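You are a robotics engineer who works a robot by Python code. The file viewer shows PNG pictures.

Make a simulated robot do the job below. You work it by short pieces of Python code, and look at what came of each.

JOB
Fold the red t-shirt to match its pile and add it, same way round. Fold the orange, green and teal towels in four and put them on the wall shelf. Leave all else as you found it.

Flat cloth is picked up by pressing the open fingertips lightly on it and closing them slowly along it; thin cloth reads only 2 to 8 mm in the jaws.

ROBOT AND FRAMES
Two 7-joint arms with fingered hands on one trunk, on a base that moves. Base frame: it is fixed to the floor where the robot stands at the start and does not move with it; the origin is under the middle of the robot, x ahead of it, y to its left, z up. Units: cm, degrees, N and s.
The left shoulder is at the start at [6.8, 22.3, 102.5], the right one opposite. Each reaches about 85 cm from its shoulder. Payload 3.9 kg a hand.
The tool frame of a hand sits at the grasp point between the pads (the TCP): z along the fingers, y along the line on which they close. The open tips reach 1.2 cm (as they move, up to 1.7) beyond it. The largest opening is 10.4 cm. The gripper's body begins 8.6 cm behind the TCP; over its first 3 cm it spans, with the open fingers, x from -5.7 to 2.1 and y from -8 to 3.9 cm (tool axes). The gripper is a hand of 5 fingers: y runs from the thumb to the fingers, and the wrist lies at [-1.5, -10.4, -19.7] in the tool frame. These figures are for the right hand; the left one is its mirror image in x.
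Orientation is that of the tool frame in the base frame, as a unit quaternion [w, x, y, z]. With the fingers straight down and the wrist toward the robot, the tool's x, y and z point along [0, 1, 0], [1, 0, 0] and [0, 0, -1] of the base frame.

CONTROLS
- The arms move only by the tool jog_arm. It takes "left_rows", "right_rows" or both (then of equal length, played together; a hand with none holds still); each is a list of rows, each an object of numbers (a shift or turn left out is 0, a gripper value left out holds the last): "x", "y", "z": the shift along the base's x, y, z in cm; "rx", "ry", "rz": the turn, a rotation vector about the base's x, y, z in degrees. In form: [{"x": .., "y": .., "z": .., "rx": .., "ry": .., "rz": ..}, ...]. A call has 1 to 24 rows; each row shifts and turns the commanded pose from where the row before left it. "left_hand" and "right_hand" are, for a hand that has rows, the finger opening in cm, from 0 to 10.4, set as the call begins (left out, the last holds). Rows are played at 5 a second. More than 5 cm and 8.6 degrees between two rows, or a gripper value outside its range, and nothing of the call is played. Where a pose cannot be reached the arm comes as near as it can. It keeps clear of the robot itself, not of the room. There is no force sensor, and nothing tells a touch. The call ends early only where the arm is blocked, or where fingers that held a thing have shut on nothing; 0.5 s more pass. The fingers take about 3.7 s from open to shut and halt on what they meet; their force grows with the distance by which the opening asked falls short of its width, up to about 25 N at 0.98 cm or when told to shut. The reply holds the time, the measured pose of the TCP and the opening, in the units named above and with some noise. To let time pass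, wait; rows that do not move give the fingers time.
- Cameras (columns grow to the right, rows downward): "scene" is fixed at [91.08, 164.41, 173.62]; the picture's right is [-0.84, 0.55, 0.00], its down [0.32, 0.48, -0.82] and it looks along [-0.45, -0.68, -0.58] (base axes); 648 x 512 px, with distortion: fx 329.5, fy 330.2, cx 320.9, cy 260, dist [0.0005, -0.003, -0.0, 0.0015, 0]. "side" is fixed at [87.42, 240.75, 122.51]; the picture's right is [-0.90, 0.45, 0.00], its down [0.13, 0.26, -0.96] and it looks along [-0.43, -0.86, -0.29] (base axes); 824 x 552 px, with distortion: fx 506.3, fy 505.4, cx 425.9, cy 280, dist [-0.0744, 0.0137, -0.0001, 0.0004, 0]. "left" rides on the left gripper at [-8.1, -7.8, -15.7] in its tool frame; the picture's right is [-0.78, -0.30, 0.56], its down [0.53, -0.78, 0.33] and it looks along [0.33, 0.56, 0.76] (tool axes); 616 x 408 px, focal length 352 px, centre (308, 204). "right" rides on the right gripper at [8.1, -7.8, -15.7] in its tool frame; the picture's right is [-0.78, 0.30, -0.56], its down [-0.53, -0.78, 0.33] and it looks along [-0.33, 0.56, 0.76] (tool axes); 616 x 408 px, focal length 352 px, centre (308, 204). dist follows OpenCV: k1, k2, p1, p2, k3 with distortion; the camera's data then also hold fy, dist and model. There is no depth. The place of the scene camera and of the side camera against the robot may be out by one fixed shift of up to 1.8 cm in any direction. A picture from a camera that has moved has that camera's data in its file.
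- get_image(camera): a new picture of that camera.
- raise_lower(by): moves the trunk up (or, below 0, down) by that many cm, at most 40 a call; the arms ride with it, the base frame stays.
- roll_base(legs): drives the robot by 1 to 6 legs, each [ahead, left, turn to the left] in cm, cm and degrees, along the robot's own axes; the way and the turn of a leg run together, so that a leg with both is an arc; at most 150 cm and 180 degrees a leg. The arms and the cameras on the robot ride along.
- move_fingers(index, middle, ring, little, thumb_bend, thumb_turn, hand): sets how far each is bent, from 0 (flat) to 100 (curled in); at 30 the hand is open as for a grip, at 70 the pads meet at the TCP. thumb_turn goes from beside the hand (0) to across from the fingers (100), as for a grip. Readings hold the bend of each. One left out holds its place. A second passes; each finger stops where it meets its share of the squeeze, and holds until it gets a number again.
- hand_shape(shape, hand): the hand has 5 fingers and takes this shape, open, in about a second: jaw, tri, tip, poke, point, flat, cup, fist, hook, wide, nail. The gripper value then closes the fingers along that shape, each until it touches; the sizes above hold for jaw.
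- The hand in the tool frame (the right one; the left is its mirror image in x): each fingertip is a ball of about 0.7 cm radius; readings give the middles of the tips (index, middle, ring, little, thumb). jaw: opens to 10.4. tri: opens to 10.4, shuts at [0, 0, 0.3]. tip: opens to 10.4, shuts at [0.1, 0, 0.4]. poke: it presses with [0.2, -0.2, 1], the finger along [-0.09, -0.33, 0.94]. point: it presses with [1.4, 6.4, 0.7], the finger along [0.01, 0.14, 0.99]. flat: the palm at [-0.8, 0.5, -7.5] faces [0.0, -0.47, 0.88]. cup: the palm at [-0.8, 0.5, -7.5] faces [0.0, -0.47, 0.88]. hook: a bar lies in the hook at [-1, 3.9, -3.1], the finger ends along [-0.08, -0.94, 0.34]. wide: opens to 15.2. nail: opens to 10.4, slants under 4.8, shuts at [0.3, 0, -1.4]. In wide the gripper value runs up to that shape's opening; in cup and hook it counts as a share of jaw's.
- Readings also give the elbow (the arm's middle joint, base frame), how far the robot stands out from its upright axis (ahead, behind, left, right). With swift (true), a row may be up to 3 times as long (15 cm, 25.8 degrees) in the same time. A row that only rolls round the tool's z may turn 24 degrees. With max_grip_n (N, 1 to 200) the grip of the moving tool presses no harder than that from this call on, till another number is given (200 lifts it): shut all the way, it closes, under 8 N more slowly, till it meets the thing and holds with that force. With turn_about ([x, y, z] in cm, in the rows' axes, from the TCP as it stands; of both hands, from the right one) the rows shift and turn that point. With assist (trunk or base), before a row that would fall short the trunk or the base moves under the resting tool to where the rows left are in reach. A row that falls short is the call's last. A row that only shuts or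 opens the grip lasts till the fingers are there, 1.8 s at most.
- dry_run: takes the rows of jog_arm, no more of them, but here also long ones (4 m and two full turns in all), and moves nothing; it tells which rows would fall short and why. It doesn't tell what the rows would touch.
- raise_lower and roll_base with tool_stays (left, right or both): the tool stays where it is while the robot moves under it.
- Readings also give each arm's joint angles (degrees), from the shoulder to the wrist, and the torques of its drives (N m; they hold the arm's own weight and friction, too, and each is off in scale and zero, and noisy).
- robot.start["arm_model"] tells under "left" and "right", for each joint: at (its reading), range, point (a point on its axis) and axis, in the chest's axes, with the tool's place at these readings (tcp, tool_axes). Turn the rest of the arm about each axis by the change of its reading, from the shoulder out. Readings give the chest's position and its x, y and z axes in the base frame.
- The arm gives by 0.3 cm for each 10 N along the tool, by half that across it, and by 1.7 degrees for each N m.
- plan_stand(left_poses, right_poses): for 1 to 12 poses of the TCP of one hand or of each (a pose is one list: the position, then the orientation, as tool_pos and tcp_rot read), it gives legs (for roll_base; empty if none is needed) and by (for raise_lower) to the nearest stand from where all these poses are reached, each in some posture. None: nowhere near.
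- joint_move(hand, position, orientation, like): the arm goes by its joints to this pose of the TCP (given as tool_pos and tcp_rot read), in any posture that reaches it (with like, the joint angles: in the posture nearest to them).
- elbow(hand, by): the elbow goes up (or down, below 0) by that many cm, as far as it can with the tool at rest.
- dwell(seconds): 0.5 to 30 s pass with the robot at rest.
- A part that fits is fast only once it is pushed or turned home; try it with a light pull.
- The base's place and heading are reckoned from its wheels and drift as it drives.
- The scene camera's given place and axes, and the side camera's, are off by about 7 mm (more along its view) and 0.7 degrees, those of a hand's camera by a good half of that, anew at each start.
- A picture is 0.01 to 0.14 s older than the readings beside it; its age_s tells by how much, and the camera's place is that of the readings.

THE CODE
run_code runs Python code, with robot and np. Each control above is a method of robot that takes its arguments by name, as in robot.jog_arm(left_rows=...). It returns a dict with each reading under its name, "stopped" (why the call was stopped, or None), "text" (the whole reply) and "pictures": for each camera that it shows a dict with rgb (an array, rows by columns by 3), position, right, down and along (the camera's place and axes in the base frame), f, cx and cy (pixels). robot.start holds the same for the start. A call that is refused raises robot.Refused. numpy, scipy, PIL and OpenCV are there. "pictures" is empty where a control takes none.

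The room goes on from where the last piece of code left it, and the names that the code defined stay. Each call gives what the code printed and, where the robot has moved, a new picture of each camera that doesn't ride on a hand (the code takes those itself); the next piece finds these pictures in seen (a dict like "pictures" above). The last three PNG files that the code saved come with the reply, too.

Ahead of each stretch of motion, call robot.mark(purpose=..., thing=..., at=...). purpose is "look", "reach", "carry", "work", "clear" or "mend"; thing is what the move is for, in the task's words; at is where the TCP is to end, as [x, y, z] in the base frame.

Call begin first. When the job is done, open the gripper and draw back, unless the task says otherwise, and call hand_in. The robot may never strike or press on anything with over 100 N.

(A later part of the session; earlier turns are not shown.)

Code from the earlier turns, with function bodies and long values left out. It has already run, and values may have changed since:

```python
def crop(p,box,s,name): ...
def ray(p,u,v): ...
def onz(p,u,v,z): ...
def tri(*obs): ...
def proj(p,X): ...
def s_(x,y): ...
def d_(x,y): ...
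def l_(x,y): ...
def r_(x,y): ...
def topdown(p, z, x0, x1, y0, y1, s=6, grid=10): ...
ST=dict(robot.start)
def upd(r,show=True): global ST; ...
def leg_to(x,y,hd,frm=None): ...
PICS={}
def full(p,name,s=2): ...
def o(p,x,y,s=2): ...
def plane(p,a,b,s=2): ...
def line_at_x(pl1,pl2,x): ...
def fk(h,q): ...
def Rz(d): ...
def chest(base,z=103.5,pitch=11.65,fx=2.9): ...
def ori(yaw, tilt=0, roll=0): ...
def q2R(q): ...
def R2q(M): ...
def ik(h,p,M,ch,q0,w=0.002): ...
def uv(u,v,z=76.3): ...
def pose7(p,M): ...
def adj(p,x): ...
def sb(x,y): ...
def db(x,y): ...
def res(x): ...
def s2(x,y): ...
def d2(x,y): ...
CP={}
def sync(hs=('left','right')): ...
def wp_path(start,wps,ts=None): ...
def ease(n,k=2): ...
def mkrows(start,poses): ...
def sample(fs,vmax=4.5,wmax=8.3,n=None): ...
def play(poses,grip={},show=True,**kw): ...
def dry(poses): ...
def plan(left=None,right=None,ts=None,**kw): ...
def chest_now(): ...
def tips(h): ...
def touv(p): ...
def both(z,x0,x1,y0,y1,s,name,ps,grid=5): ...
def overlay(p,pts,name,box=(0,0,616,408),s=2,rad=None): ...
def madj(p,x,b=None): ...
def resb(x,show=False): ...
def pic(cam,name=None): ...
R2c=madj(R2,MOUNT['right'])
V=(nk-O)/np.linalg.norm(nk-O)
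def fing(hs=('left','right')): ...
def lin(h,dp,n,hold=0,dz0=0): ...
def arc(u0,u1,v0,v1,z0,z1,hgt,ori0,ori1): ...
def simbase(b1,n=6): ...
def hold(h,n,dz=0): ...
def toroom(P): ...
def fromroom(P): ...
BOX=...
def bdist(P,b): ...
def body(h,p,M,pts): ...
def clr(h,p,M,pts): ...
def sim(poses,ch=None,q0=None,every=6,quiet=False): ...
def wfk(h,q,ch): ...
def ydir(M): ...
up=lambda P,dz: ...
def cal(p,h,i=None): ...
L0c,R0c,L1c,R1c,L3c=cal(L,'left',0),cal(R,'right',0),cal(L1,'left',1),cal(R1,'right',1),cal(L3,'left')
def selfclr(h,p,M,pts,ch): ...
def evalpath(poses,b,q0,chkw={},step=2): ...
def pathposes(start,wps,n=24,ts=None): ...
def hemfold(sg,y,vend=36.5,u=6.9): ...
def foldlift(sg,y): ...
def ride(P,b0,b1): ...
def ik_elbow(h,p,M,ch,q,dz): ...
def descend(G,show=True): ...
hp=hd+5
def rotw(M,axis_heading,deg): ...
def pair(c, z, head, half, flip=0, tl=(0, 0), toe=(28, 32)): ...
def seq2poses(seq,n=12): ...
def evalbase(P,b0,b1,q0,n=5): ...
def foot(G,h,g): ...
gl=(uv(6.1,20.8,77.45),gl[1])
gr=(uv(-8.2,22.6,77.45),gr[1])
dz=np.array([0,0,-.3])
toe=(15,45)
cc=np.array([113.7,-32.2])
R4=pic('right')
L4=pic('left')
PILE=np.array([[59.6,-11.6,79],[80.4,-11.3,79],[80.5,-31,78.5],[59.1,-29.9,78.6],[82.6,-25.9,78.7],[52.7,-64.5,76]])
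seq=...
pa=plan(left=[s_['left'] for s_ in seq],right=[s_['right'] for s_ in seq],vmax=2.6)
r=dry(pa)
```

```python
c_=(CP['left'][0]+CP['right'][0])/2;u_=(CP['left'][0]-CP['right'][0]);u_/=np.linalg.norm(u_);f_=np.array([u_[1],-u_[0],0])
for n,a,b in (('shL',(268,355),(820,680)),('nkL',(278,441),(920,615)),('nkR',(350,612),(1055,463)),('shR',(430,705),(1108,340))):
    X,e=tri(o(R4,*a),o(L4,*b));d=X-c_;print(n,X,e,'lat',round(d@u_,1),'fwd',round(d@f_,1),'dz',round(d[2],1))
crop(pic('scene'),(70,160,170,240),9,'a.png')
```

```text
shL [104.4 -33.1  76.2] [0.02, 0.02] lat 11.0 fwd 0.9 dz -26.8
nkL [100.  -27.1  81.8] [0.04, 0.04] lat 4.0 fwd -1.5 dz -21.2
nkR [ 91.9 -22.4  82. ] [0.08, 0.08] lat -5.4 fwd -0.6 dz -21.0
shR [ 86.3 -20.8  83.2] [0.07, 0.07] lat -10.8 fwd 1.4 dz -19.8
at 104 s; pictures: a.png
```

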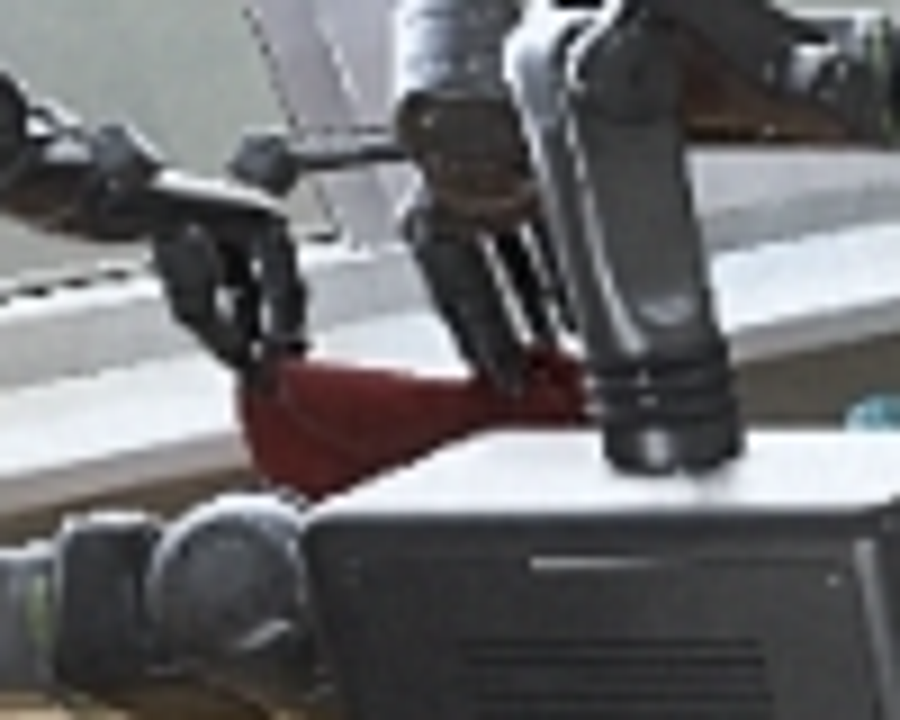

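```python
yc=-21.4
seq=[pair((90,yc),100.3,-172,6.8,6,toe=toe),pair((82,yc),96.3,-180,6.8,15,toe=toe),pair((72,yc),89,-180,6.85,28,toe=toe),pair((62.5,yc),83.0,-180,6.9,42,toe=toe)]
pa=plan(left=[s_['left'] for s_ in seq],right=[s_['right'] for s_ in seq],vmax=2.6)
r=dry(pa);sim(pa,quiet=True)
if 'every row' in r['text']:
    r=play(pa);fing()
    R4=pic('right');L4=pic('left')
    overlay(R4,PILE,'a.png');overlay(L4,PILE,'b.png');crop(pic('side'),(170,160,290,250),9,'c.png')
```

```text
31 rows: right hand would fall short: row 10, 11 (row 10: the arm would meet the robot's body; short by 0.8 cm and 7.0 degrees; another posture of the arm reaches the last pose; with assist the robot looks for a place from which the rows are in reach)
left fingertips at the last pose, as now bent (base frame): [[62.3, -27.7, 82.3], [62.0, -29.2, 82.2], [61.8, -30.9, 82.6], [60.5, -32.3, 83.0], [63.6, -28.4, 83.6]]
right fingertips at the last pose, as now bent (base frame): [[62.7, -15.4, 82.6], [61.7, -14.1, 81.8], [60.9, -12.5, 81.6], [59.2, -11.4, 81.8], [63.2, -13.6, 83.2]]
left maxerr 0.0 clear {'shelf': (7.0, 0), 'table': (5.8, 30), 'pile': (1.4, 30)}
right maxerr 0.0 clear {'table': (5.2, 30), 'pile': (1.5, 29)}
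at 107 s; pictures: scene, side
```

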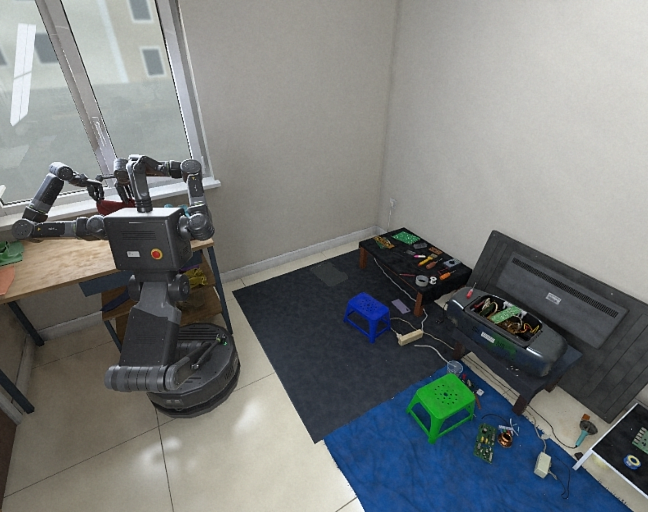

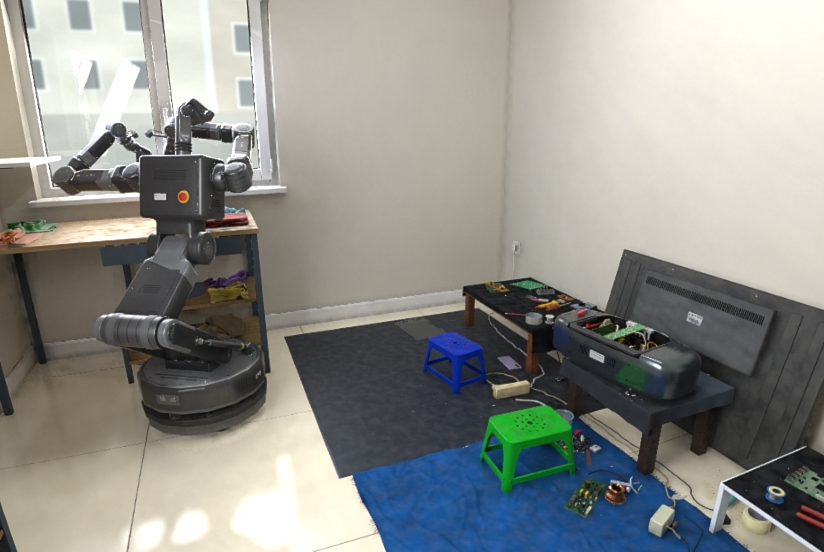

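```python
seq=[pair((87,yc),99.6,-168,6.8,8,toe=toe),pair((80.5,yc),95.3,-179,6.8,17,toe=toe),pair((71.5,yc),88.7,-180,6.85,29,toe=toe),pair((62.5,yc),83.0,-180,6.9,42,toe=toe)]
pa=plan(left=[s_['left'] for s_ in seq],right=[s_['right'] for s_ in seq],vmax=2.6)
r=dry(pa)
if 'every row' in r['text']:
    r=play(pa);fing()
    R4=pic('right');L4=pic('left')
    overlay(R4,PILE,'a.png');overlay(L4,PILE,'b.png');crop(pic('side'),(170,160,290,250),9,'c.png')
```

```text
26 rows: every row is in reach
left fingertips at the last pose, as now bent (base frame): [[62.3, -27.6, 82.3], [62.0, -29.1, 82.2], [61.8, -30.9, 82.6], [60.5, -32.3, 83.0], [63.6, -28.3, 83.6]]
right fingertips at the last pose, as now bent (base frame): [[62.7, -15.4, 82.6], [61.7, -14.1, 81.8], [60.9, -12.5, 81.6], [59.2, -11.4, 81.8], [63.2, -13.6, 83.2]]
t 115.5 stopped None base [88.09, 20.64, -124.1] trunk [-15.4, 23.8]
  left [62.37, -28.18, 83.05] [0.282, -0.568, 0.741, -0.221] gap 0.0 elbow [86.1, -25.3, 107.3] q [110.6, 5.9, -105.3, 55.2, 113.1, -90.6, -21.2]
  right [62.41, -14.39, 83.08] [-0.137, 0.862, -0.357, 0.332] gap 0.0 elbow [35.1, 17.1, 108.1] q [114.8, 40.6, -106.5, 120.1, 84.7, -51.1, 102.7]
left cmd [ 62.5 -28.3  83. ] meas [62.37, -28.18, 83.05] gap 0.0 [[-0.46, 0.65, 0.49], [1.11, 0.35, 0.28], [2.8, -0.08, 0.04], [4.29, 0.28, -1.22], [-0.48, -1.29, 0.42]] [68.0, 71.0, 72.0, 72.0, 68.0, 100.0] [18.15, -0.86, 4.22, -1.54, 0.07, -0.1, 0.26]
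right cmd [ 62.5 -14.5  83. ] meas [62.41, -14.39, 83.08] gap 0.0 [[0.73, 0.57, 0.58], [-1.01, 0.82, 0.49], [-2.87, 0.24, 0.1], [-4.31, 0.15, -1.17], [-0.06, -1.08, 0.39]] [69.0, 69.0, 71.0, 72.0, 70.0, 100.0] [12.26, -0.42, 6.92, -0.76, -0.08, 0.31, -0.05]
at 116 s; pictures: scene, side, a.png, b.png, c.png
```

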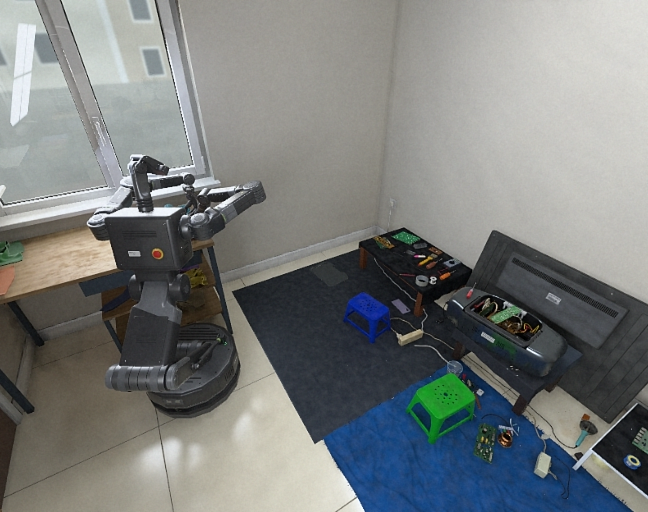

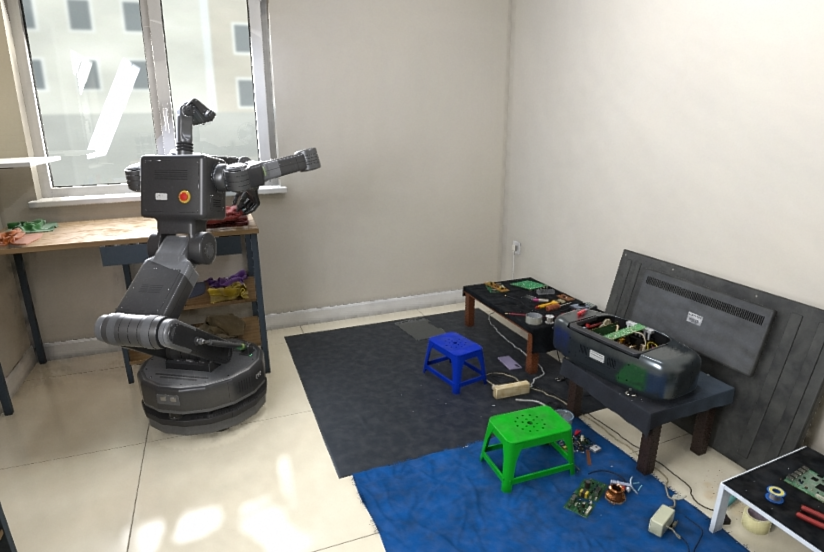

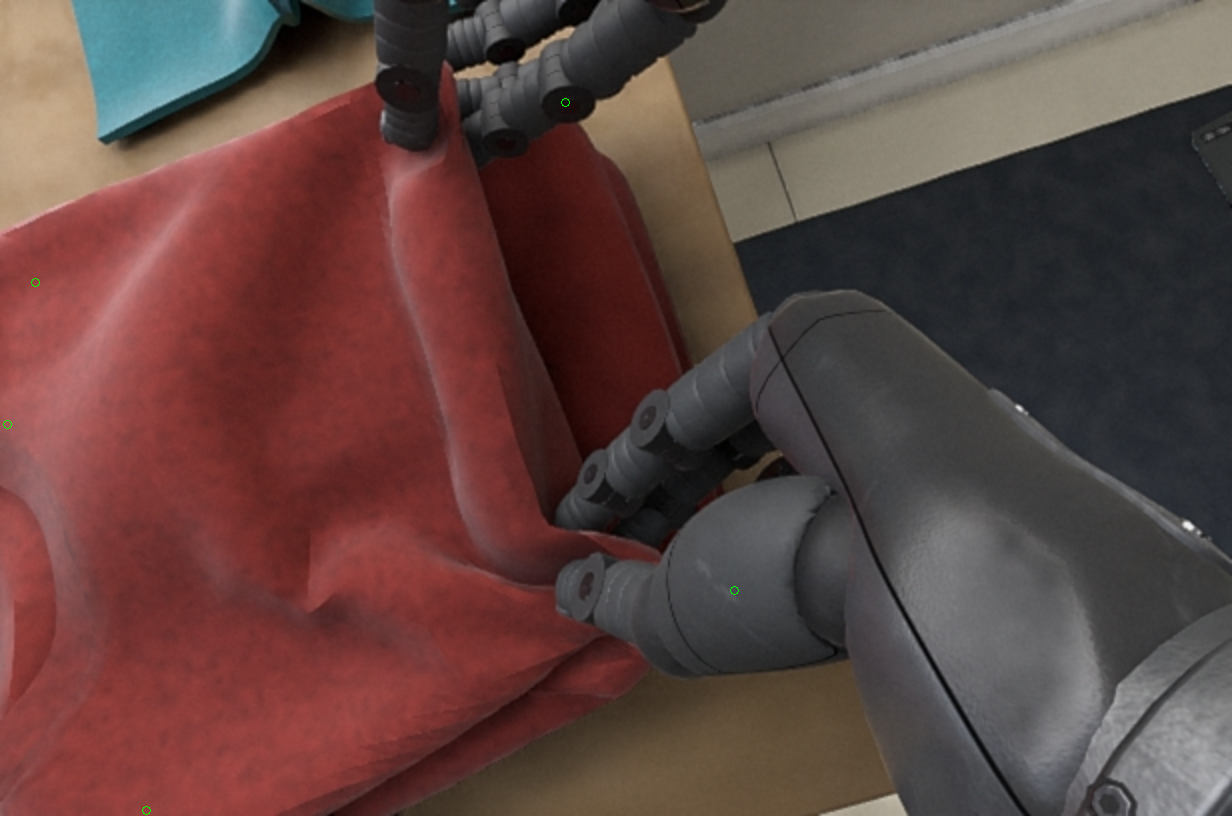

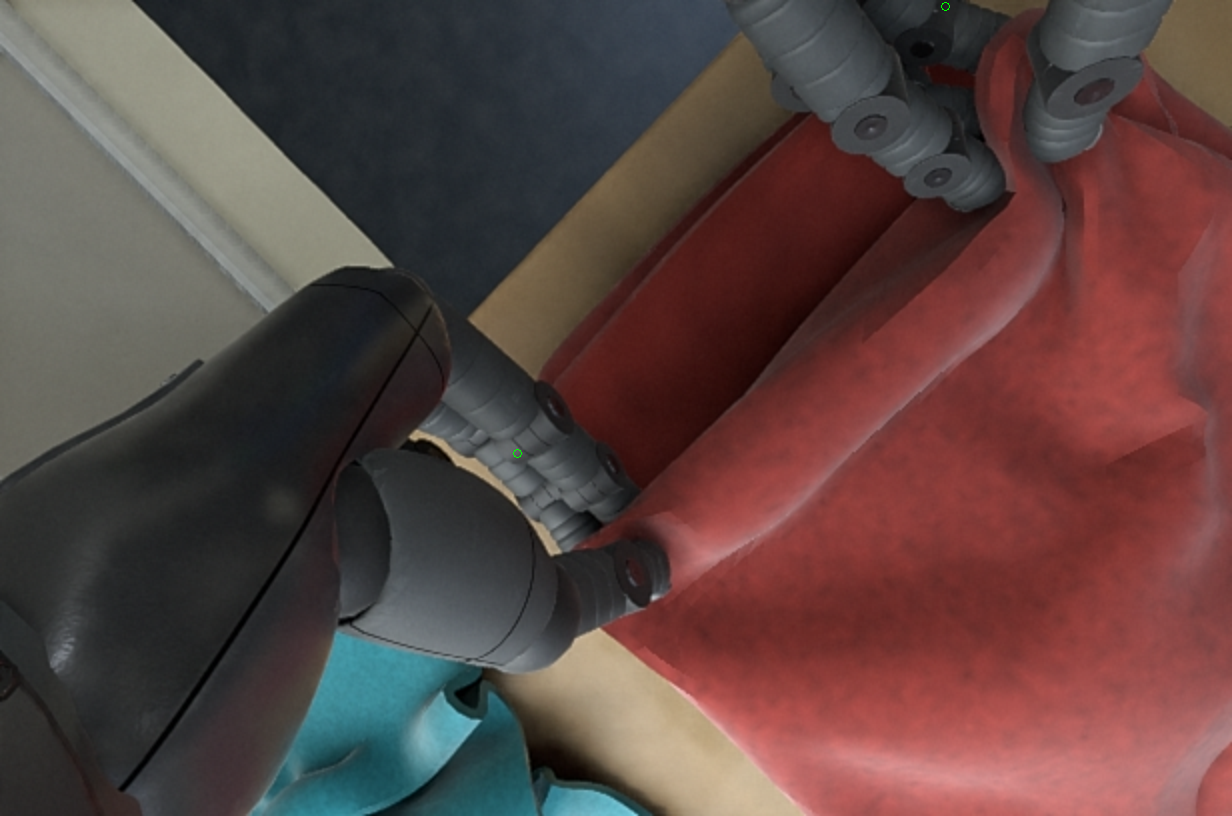

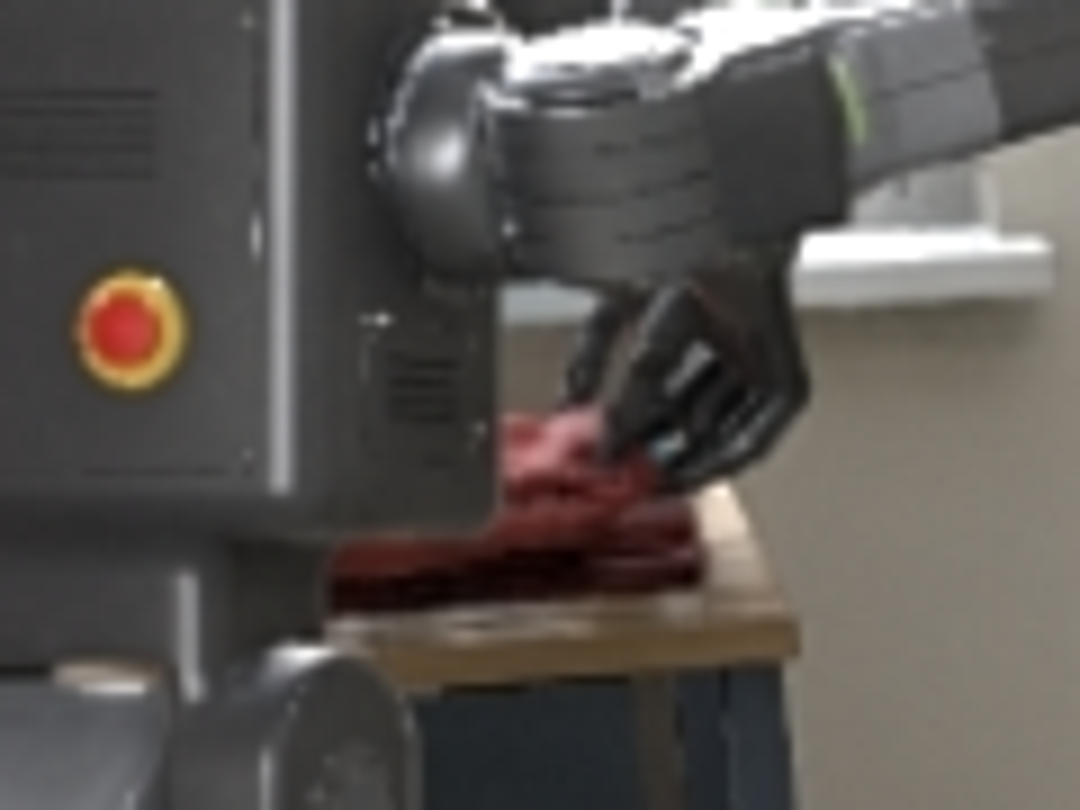

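```python
both(79,52,92,-38,-4,17,'a.png',[L4,R4])
both(81.8,52,92,-38,-4,17,'b.png',[L4,R4])
both(80,52,92,-38,-4,17,'c.png',[R1c,R2c])
```

```text
at 116 s; pictures: a.png, b.png, c.png
```

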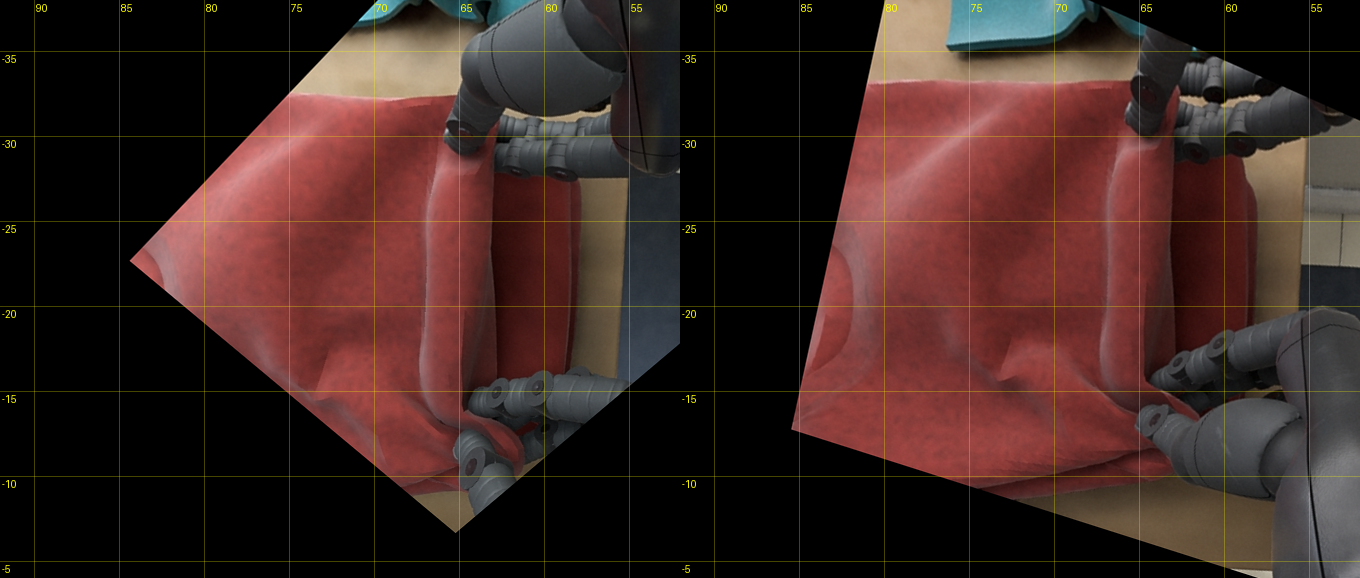

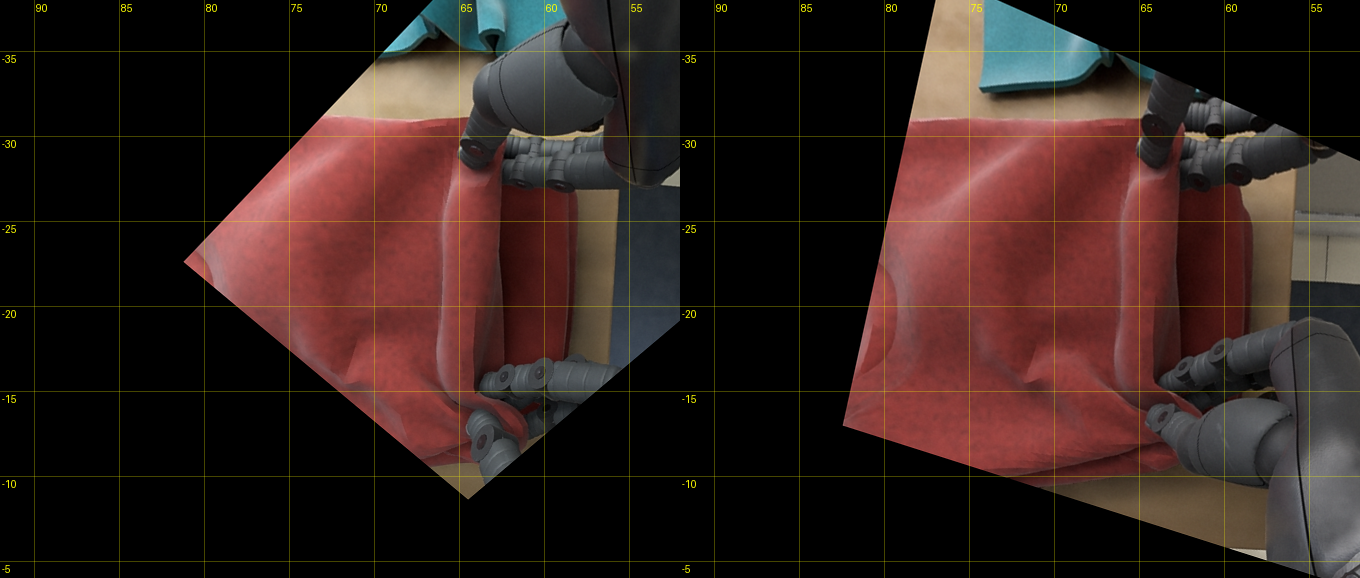

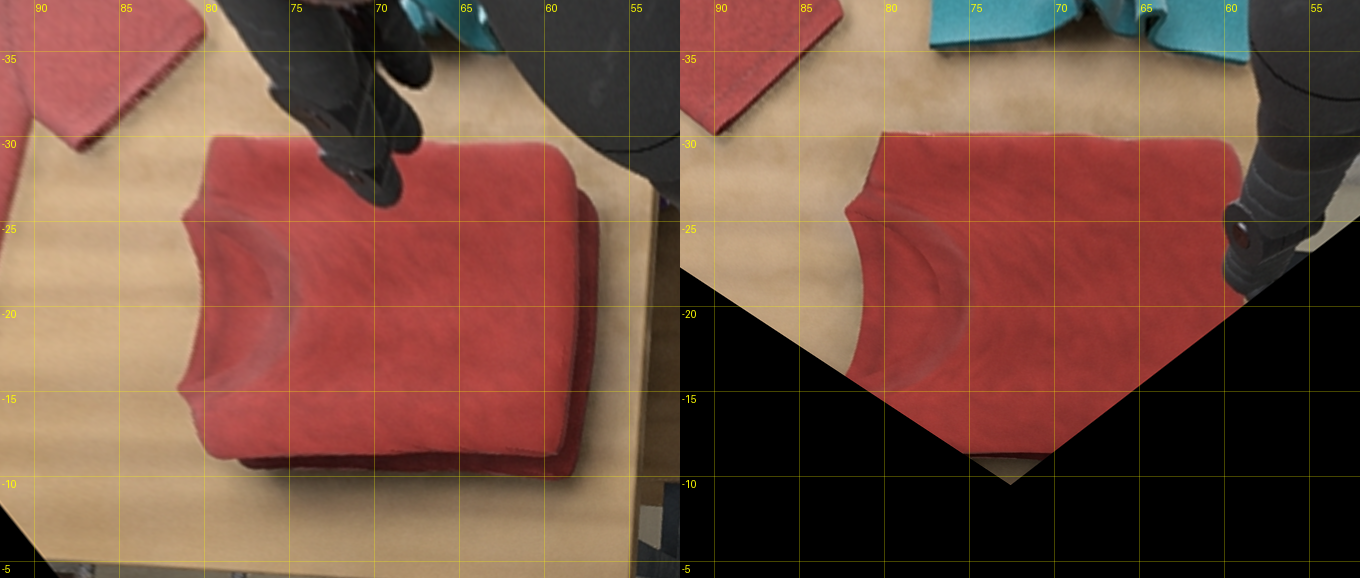

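```python
s_e=pair((59.7,yc),82.0,-180,7.0,56,toe=toe)
pa=plan(left=[s_e['left']],right=[s_e['right']],n=6)
c0=dict(CP)
for h in pa: CP[h]=pa[h][-1]
p1={h:hold(h,4,0.2) for h in pa}
for h in p1: CP[h]=p1[h][-1]
s1=pair((56,yc),82.3,-180,7.2,50,toe=toe);s2_=pair((56,yc),90,-170,8,30,toe=toe)
p2=plan(left=[s1['left'],s2_['left']],right=[s1['right'],s2_['right']],vmax=2.2)
CP.update(c0)
allp={h:pa[h]+p1[h]+p2[h] for h in pa};r=dry(allp);sim(allp,quiet=True)
```

```text
19 rows: left hand would fall short: row 5, 11, 12 (row 5: the arm is stretched; short by 0.4 cm and 2.0 degrees; another posture of the arm reaches the last pose; with assist the robot looks for a place from which the rows are in reach)
left fingertips at the last pose, as now bent (base frame): [[57.0, -28.7, 89.3], [56.9, -30.2, 89.4], [57.1, -32.0, 89.7], [56.2, -33.5, 90.4], [58.6, -28.9, 90.3]]
right fingertips at the last pose, as now bent (base frame): [[54.9, -14.3, 89.6], [53.5, -13.4, 88.9], [52.4, -11.8, 88.9], [50.7, -11.1, 89.5], [55.1, -12.4, 90.0]]
left maxerr 3.2 clear {'table': (3.5, 5), 'pile': (1.1, 2)}
right maxerr 0.0 clear {'table': (3.0, 5), 'pile': (1.5, 0)}
at 116 s; pictures: scene, side
```

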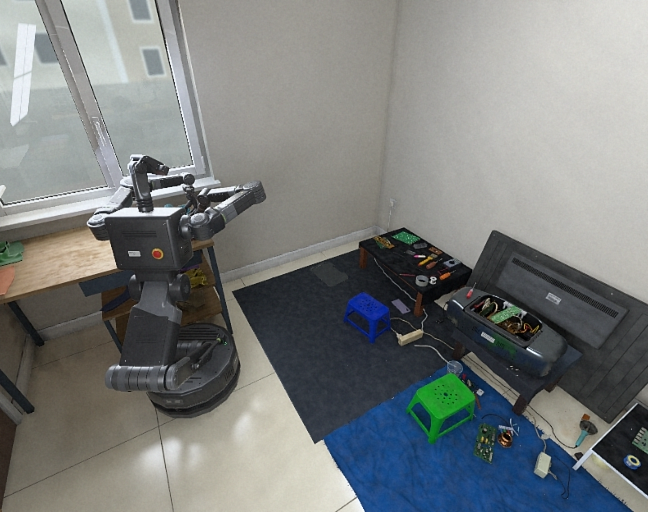

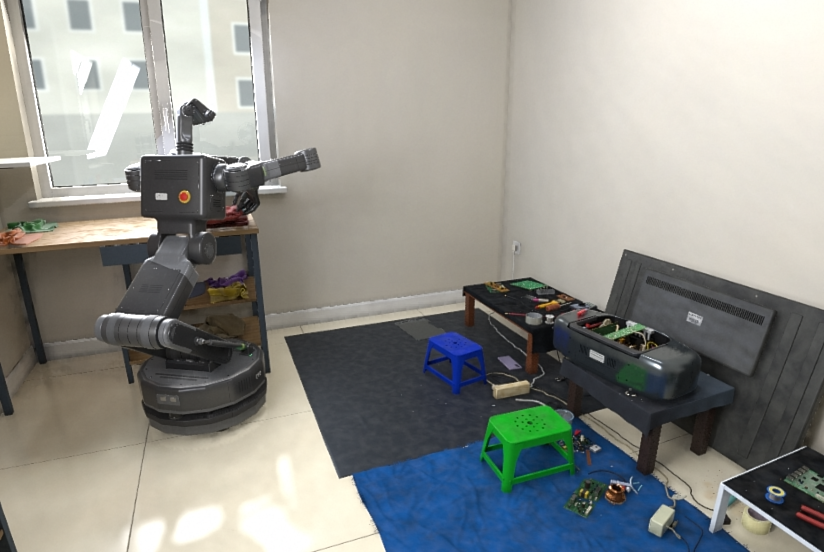

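```python
s_e=pair((59.6,yc),82.2,-180,7.0,46,toe=toe)
pa=plan(left=[s_e['left']],right=[s_e['right']],n=5)
c0=dict(CP)
for h in pa: CP[h]=pa[h][-1]
p1={h:hold(h,4,0.1) for h in pa}
for h in p1: CP[h]=p1[h][-1]
s1=pair((55.5,yc),82.0,-180,7.2,30,toe=toe);s2_=pair((55,yc),86,-175,7.6,15,toe=toe);s3=pair((62,yc-1),96,-150,10,5,toe=toe)
p2=plan(left=[s1['left'],s2_['left'],s3['left']],right=[s1['right'],s2_['right'],s3['right']],vmax=3)
CP.update(c0)
allp={h:pa[h]+p1[h]+p2[h] for h in pa};r=dry(allp);sim(allp,quiet=True)
if 'every row' in r['text']:
    play(pa,show=False)
    robot.mark(purpose='clear',thing='red t-shirt',at=[float(x) for x in s3['left'][0]])
    play({h:p1[h]+p2[h] for h in pa},grip={'left':2.6,'right':2.6})
    R4=pic('right');L4=pic('left')
    overlay(R4,PILE,'a.png');overlay(L4,PILE,'b.png');crop(pic('side'),(170,160,290,250),9,'c.png')
```

```text
26 rows: every row is in reach
left fingertips at the last pose, as now bent (base frame): [[66.2, -30.7, 95.5], [66.7, -32.1, 95.7], [67.6, -33.6, 96.0], [67.7, -35.2, 97.1], [68.0, -30.2, 95.7]]
right fingertips at the last pose, as now bent (base frame): [[57.4, -14.4, 95.5], [55.6, -14.1, 95.4], [54.1, -13.0, 95.8], [52.6, -12.7, 97.0], [57.0, -12.5, 95.7]]
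left maxerr 0.0 clear {'table': (4.7, 5), 'pile': (1.4, 1)}
right maxerr 0.0 clear {'table': (4.3, 5), 'pile': (1.7, 0)}
t 123.3 stopped None base [88.09, 20.63, -124.1] trunk [-15.4, 23.8]
  left [66.85, -30.95, 96.06] [-0.042, 0.792, -0.608, 0.018] gap 2.64 elbow [105.5, -29.4, 110.3] q [118.0, 40.7, -87.6, 97.0, 96.0, -70.4, 17.7]
  right [56.87, -13.66, 96.07] [-0.026, 0.99, -0.133, 0.034] gap 2.76 elbow [37.4, 19.5, 117.2] q [135.3, 39.4, -101.5, 119.8, 88.8, -67.8, 66.3]
at 123 s; pictures: scene, side, a.png, b.png, c.png
```

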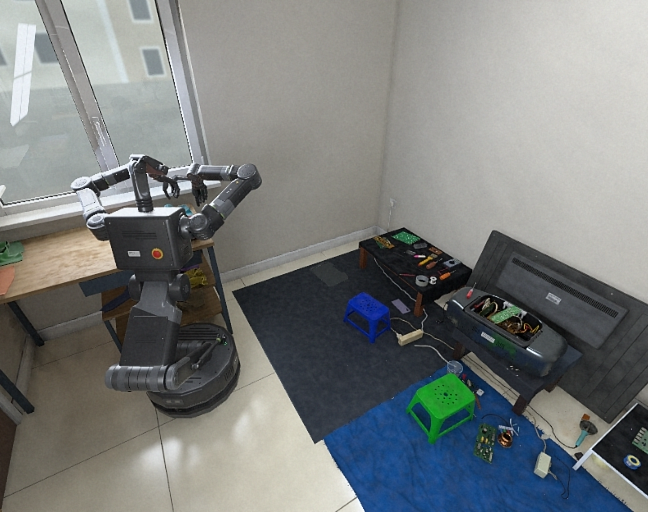

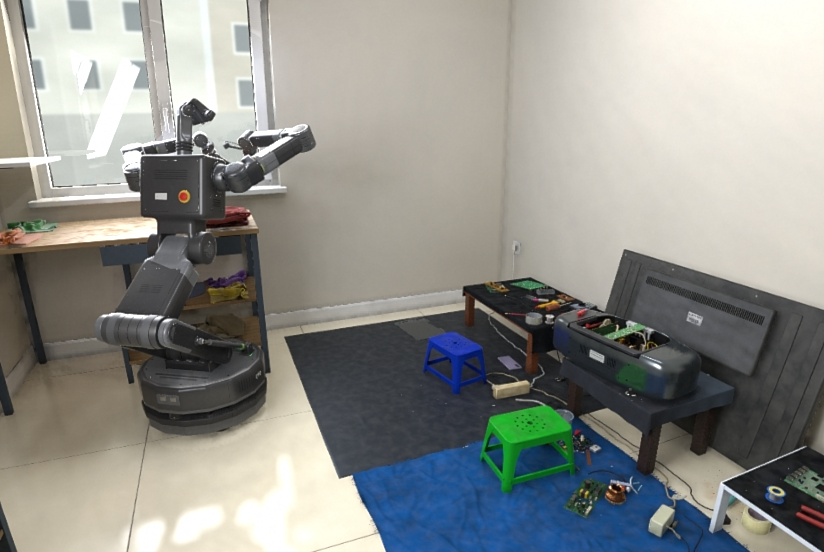

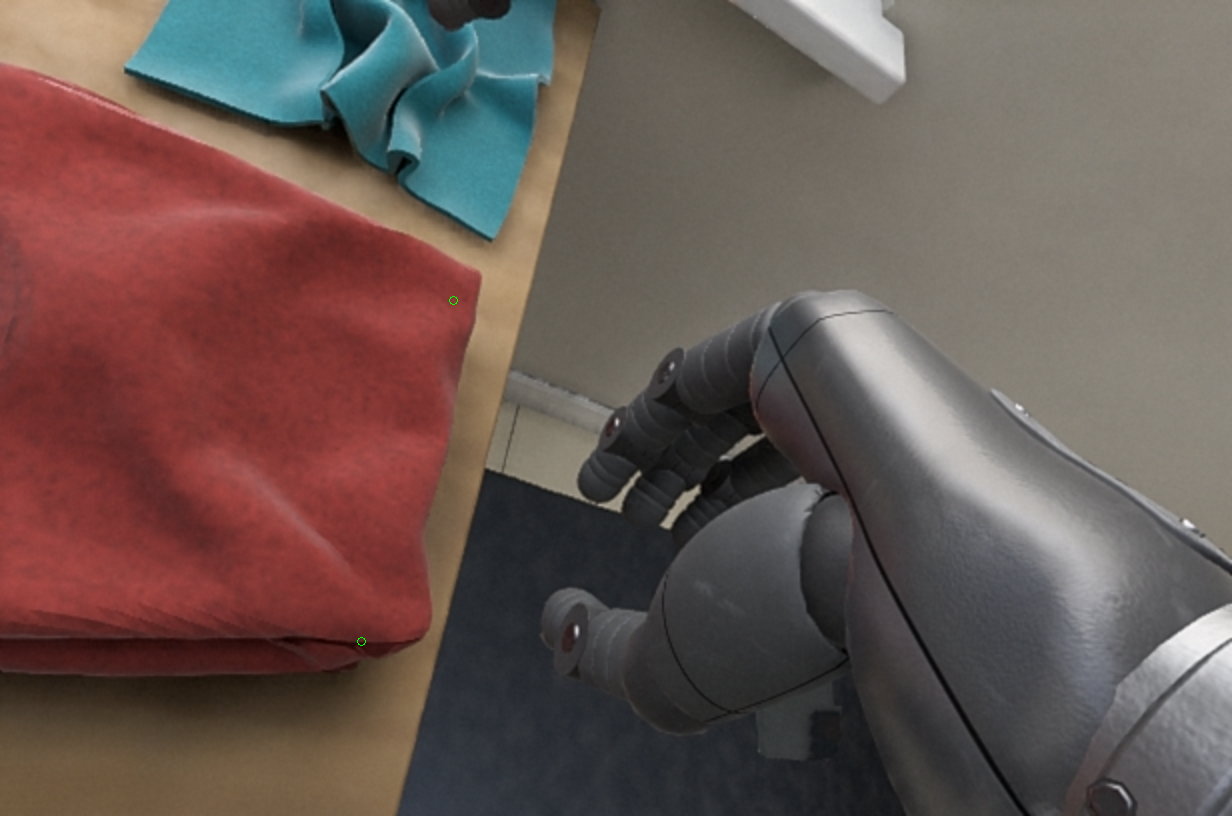

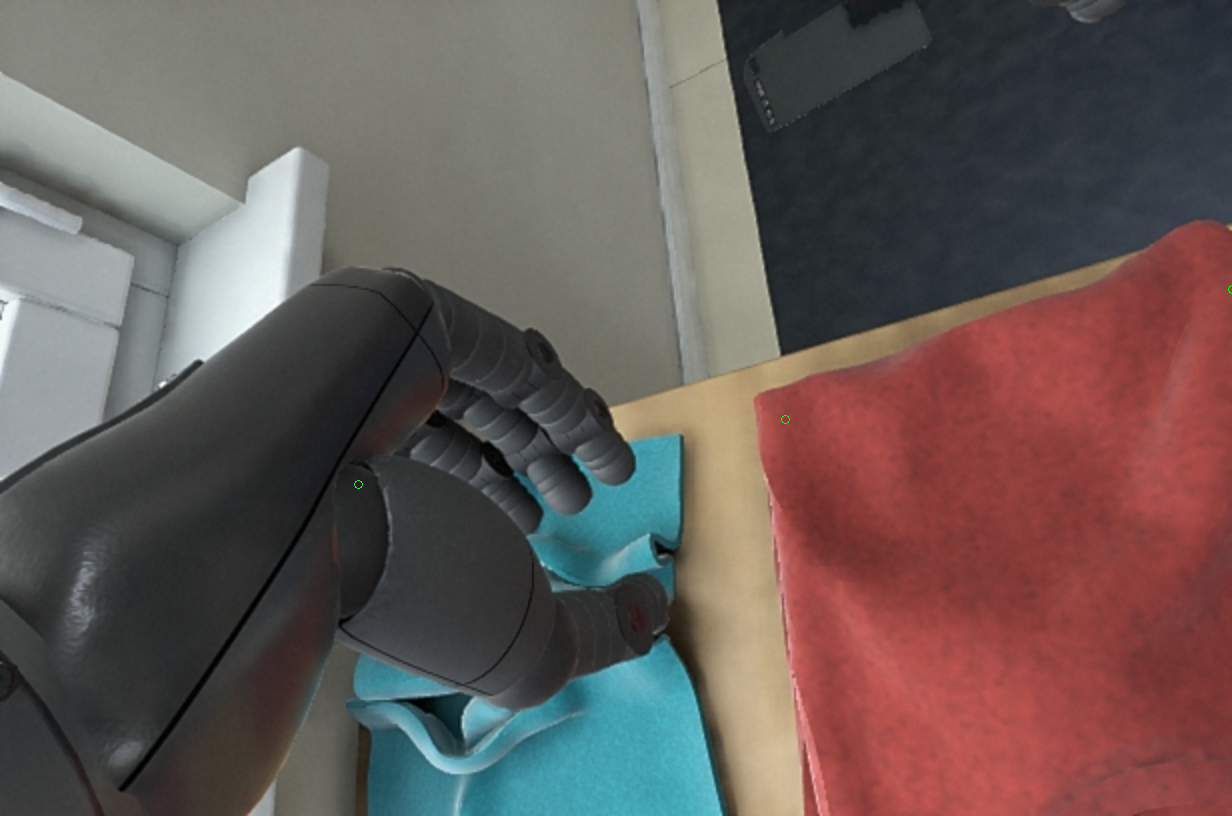

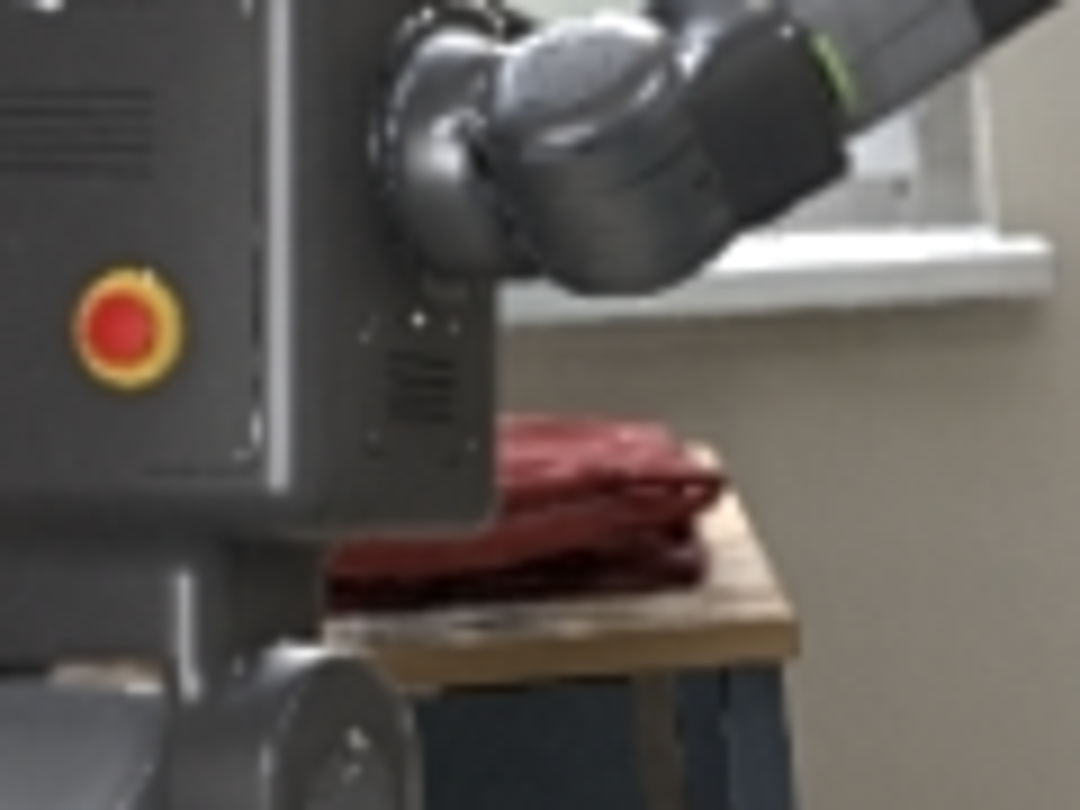

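```python
both(81.5,50,90,-40,-2,16,'a.png',[L4,R4])
both(76.4,135,180,-72,-4,10,'b.png',[PICS['L5'],PICS['R6'],PICS['L7']])
full(PICS['R6'],'c.png')
```

```text
at 123 s; pictures: a.png, b.png, c.png
```

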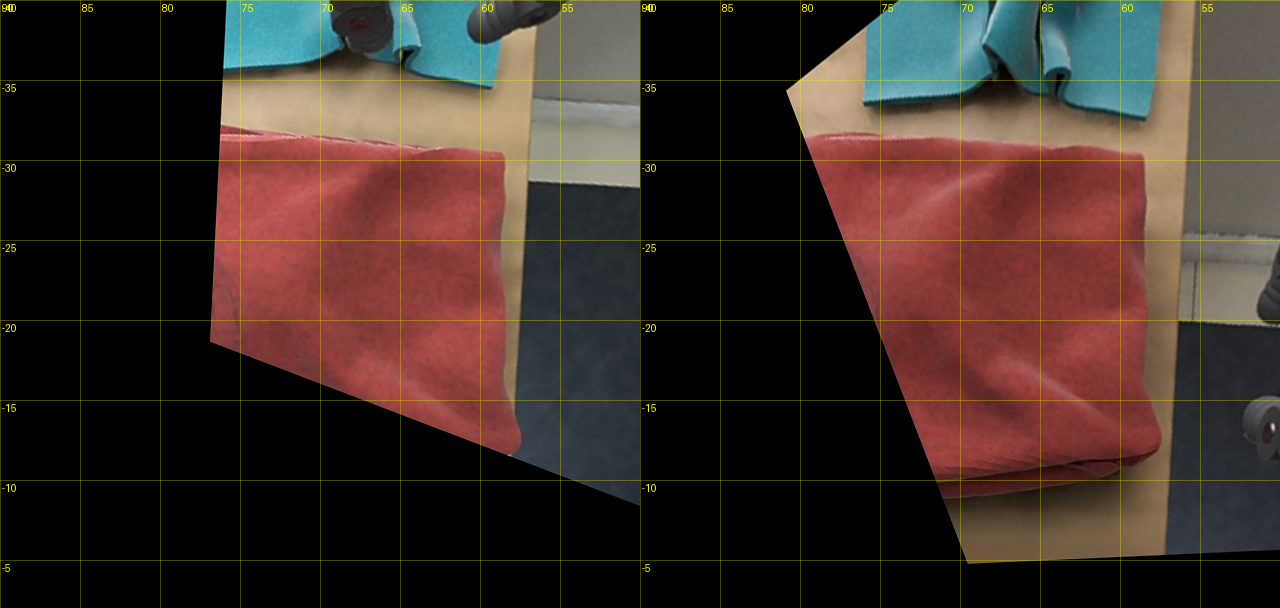

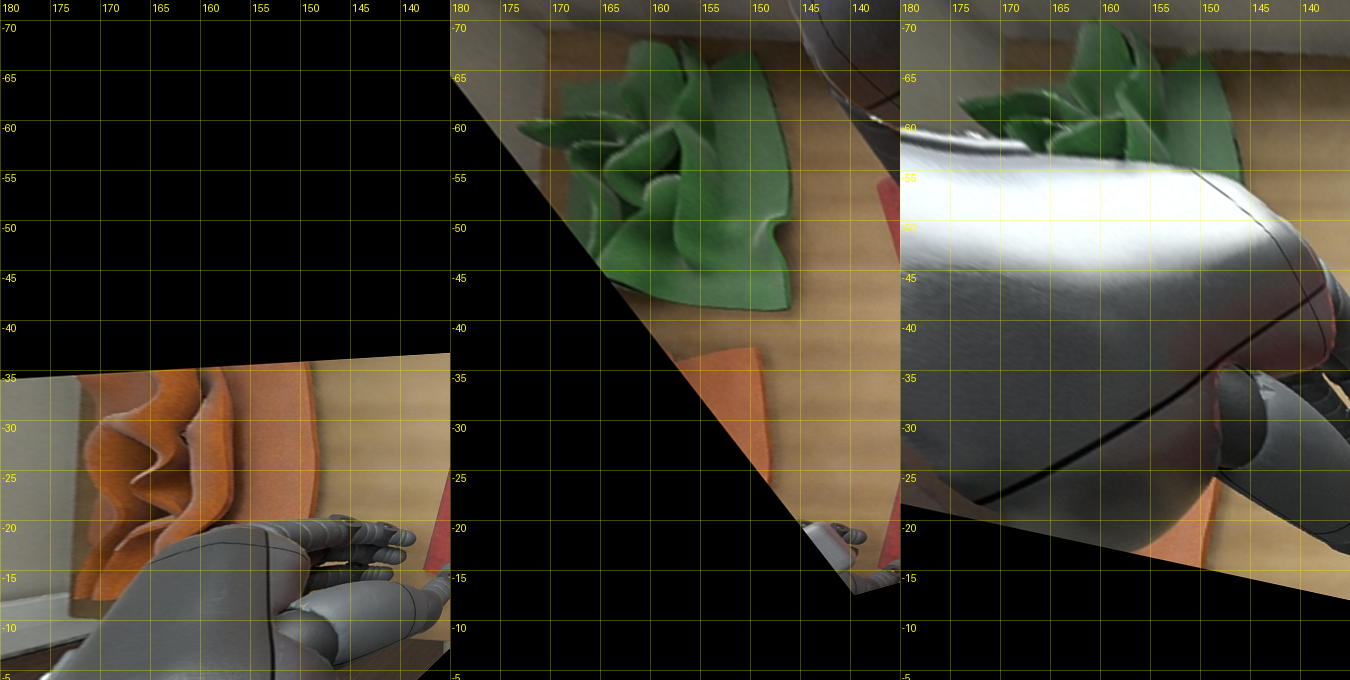

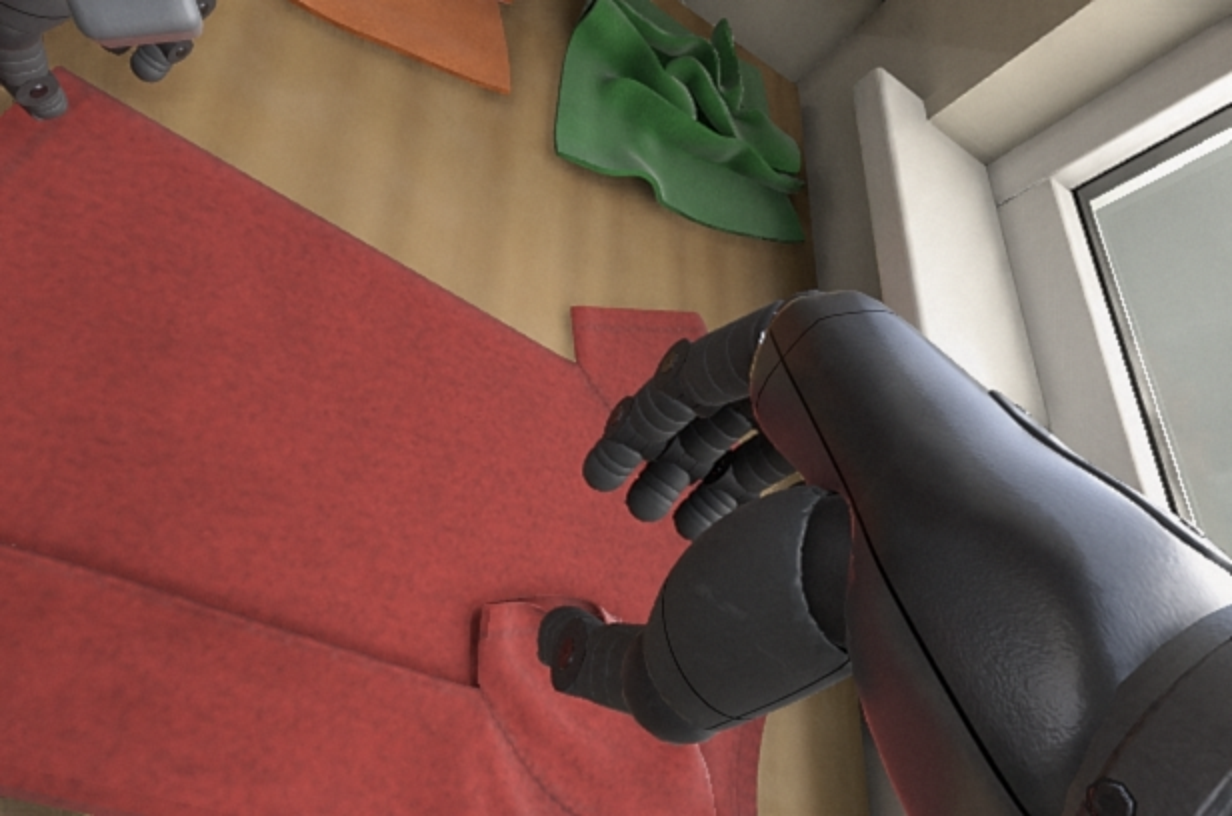

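```python
def evalride(P,b0,b1,q,n=8):
    out={}
    lg=leg_to(*b1,frm=b0)
    for h in P:
        mn={}
        for t in np.linspace(0,1,n+1)[1:]:
            th=np.radians(lg[2])*t;a=np.radians(b0[2])+th/2;k=np.sinc(th/2/np.pi)*t
            b=[b0[0]+k*(np.cos(a)*lg[0]-np.sin(a)*lg[1]),b0[1]+k*(np.sin(a)*lg[0]+np.cos(a)*lg[1]),b0[2]+lg[2]*t]
            for kk,d in clr(h,*wfk(h,q[h],chest(b,**CHK))).items(): mn[kk]=min(mn.get(kk,99),d)
        out[h]={k:round(v,1) for k,v in mn.items() if v<8}
    return out
CHK={}
BOX['pile']=((2,-29,76),(28,-4,82.5))
b0=ST['robot x, y, heading'];qn={h:ST[h+'_joint angles'] for h in CP}
A3=lambda *a:np.array(a,float)
G={'left':(A3(152.5,-13.3,77.3),ori(-35,8)),'right':(A3(151,-35.2,77.3),ori(15,8))}
PRE={'left':(A3(132,-13,92),ori(-45,0)),'right':(A3(130,-35,92),ori(-10,0))}
for bO in ((114,18,-55),(118,20,-60),(112,20,-45),(120,20,-50),(116,22,-70)):
    pre0={h:ride(PRE[h],bO,b0) for h in PRE}
    e0=evalpath({h:pathposes(CP[h],[pre0[h]],12) for h in CP},b0,qn);q1={h:e0[h][2] for h in CP}
    er=evalride(pre0,b0,bO,q1)
    e1=evalpath({h:pathposes(PRE[h],[(G[h][0]+A3(-10,0,4),G[h][1]),up(G[h],2.5),G[h]],12) for h in CP},bO,q1,step=1)
    print(bO,[pre0[h][0].round() for h in CP],'\n  ',e0,'\n  ',er,'\n  ',e1)
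```

```text
(114, 18, -55) [array([66., -7., 92.]), array([ 44., -13.,  92.])] 
   {'left': (0.0, {'self': 4.8}, [130.0, 7.0, -91.0, 124.0, 85.0, -98.0, 126.0]), 'right': (0.0, {}, [123.0, 55.0, -101.0, 107.0, 99.0, -56.0, 7.0])} 
   {'left': {'shelf': 2.4}, 'right': {}} 
   {'left': (0.0, {'shelf': 4.2, 'self': 4.8}, [119.0, 29.0, -124.0, 128.0, 47.0, -85.0, 128.0]), 'right': (0.0, {'shelf': 3.3}, [95.0, 20.0, -92.0, 62.0, 115.0, -45.0, -41.0])}
(118, 20, -60) [array([65., -6., 92.]), array([ 44., -14.,  92.])] 
   {'left': (0.0, {'self': 4.7}, [131.0, 3.0, -92.0, 121.0, 87.0, -100.0, 130.0]), 'right': (0.0, {}, [121.0, 54.0, -99.0, 103.0, 103.0, -57.0, -1.0])} 
   {'left': {'shelf': 2.4}, 'right': {}} 
   {'left': (0.0, {'shelf': 3.3, 'wall2': 4.4, 'self': 4.7}, [121.0, 25.0, -126.0, 129.0, 51.0, -88.0, 136.0]), 'right': (0.0, {'shelf': 3.3}, [95.0, 18.0, -91.0, 58.0, 117.0, -49.0, -47.0])}
(112, 20, -45) [array([59., -5., 92.]), array([37., -7., 92.])] 
   {'left': (0.0, {}, [128.0, 1.0, -91.0, 115.0, 80.0, -93.0, 114.0]), 'right': (0.0, {}, [127.0, 67.0, -104.0, 109.0, 98.0, -59.0, 7.0])} 
   {'left': {'shelf': 3.2}, 'right': {}} 
   {'left': (0.0, {'shelf': 4.2}, [116.0, 19.0, -119.0, 114.0, 48.0, -78.0, 118.0]), 'right': (0.0, {'shelf': 3.3}, [97.0, 33.0, -96.0, 66.0, 118.0, -43.0, -41.0])}
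(120, 20, -50) [array([60.,  0., 92.]), array([38., -4., 92.])] 
   {'left': (0.0, {'self': 2.2}, [131.0, -9.0, -90.0, 112.0, 86.0, -97.0, 125.0]), 'right': (0.0, {}, [127.0, 73.0, -103.0, 113.0, 102.0, -61.0, -1.0])} 
   {'left': {'shelf': 3.4}, 'right': {}} 
   {'left': (0.0, {'shelf': 4.2, 'wall2': 5.9, 'self': 2.2}, [121.0, 10.0, -122.0, 121.0, 55.0, -84.0, 134.0]), 'right': (0.0, {'shelf': 3.3}, [99.0, 39.0, -99.0, 77.0, 119.0, -41.0, -42.0])}
(116, 22, -70) [array([ 69., -13.,  92.]), array([ 50., -24.,  92.])] 
   {'left': (0.0, {}, [129.0, 15.0, -94.0, 126.0, 87.0, -103.0, 132.0]), 'right': (0.0, {}, [115.0, 34.0, -93.0, 86.0, 106.0, -58.0, -9.0])} 
   {'left': {'shelf': 0.8}, 'right': {}} 
   {'left': (0.0, {'shelf': 2.6, 'wall2': 3.4}, [120.0, 41.0, -127.0, 133.0, 47.0, -92.0, 132.0]), 'right': (0.5, {'shelf': 3.3}, [94.0, -17.0, -81.0, 7.0, 120.0, -65.0, -72.0])}
at 123 s; pictures: none, as the robot has not moved
```

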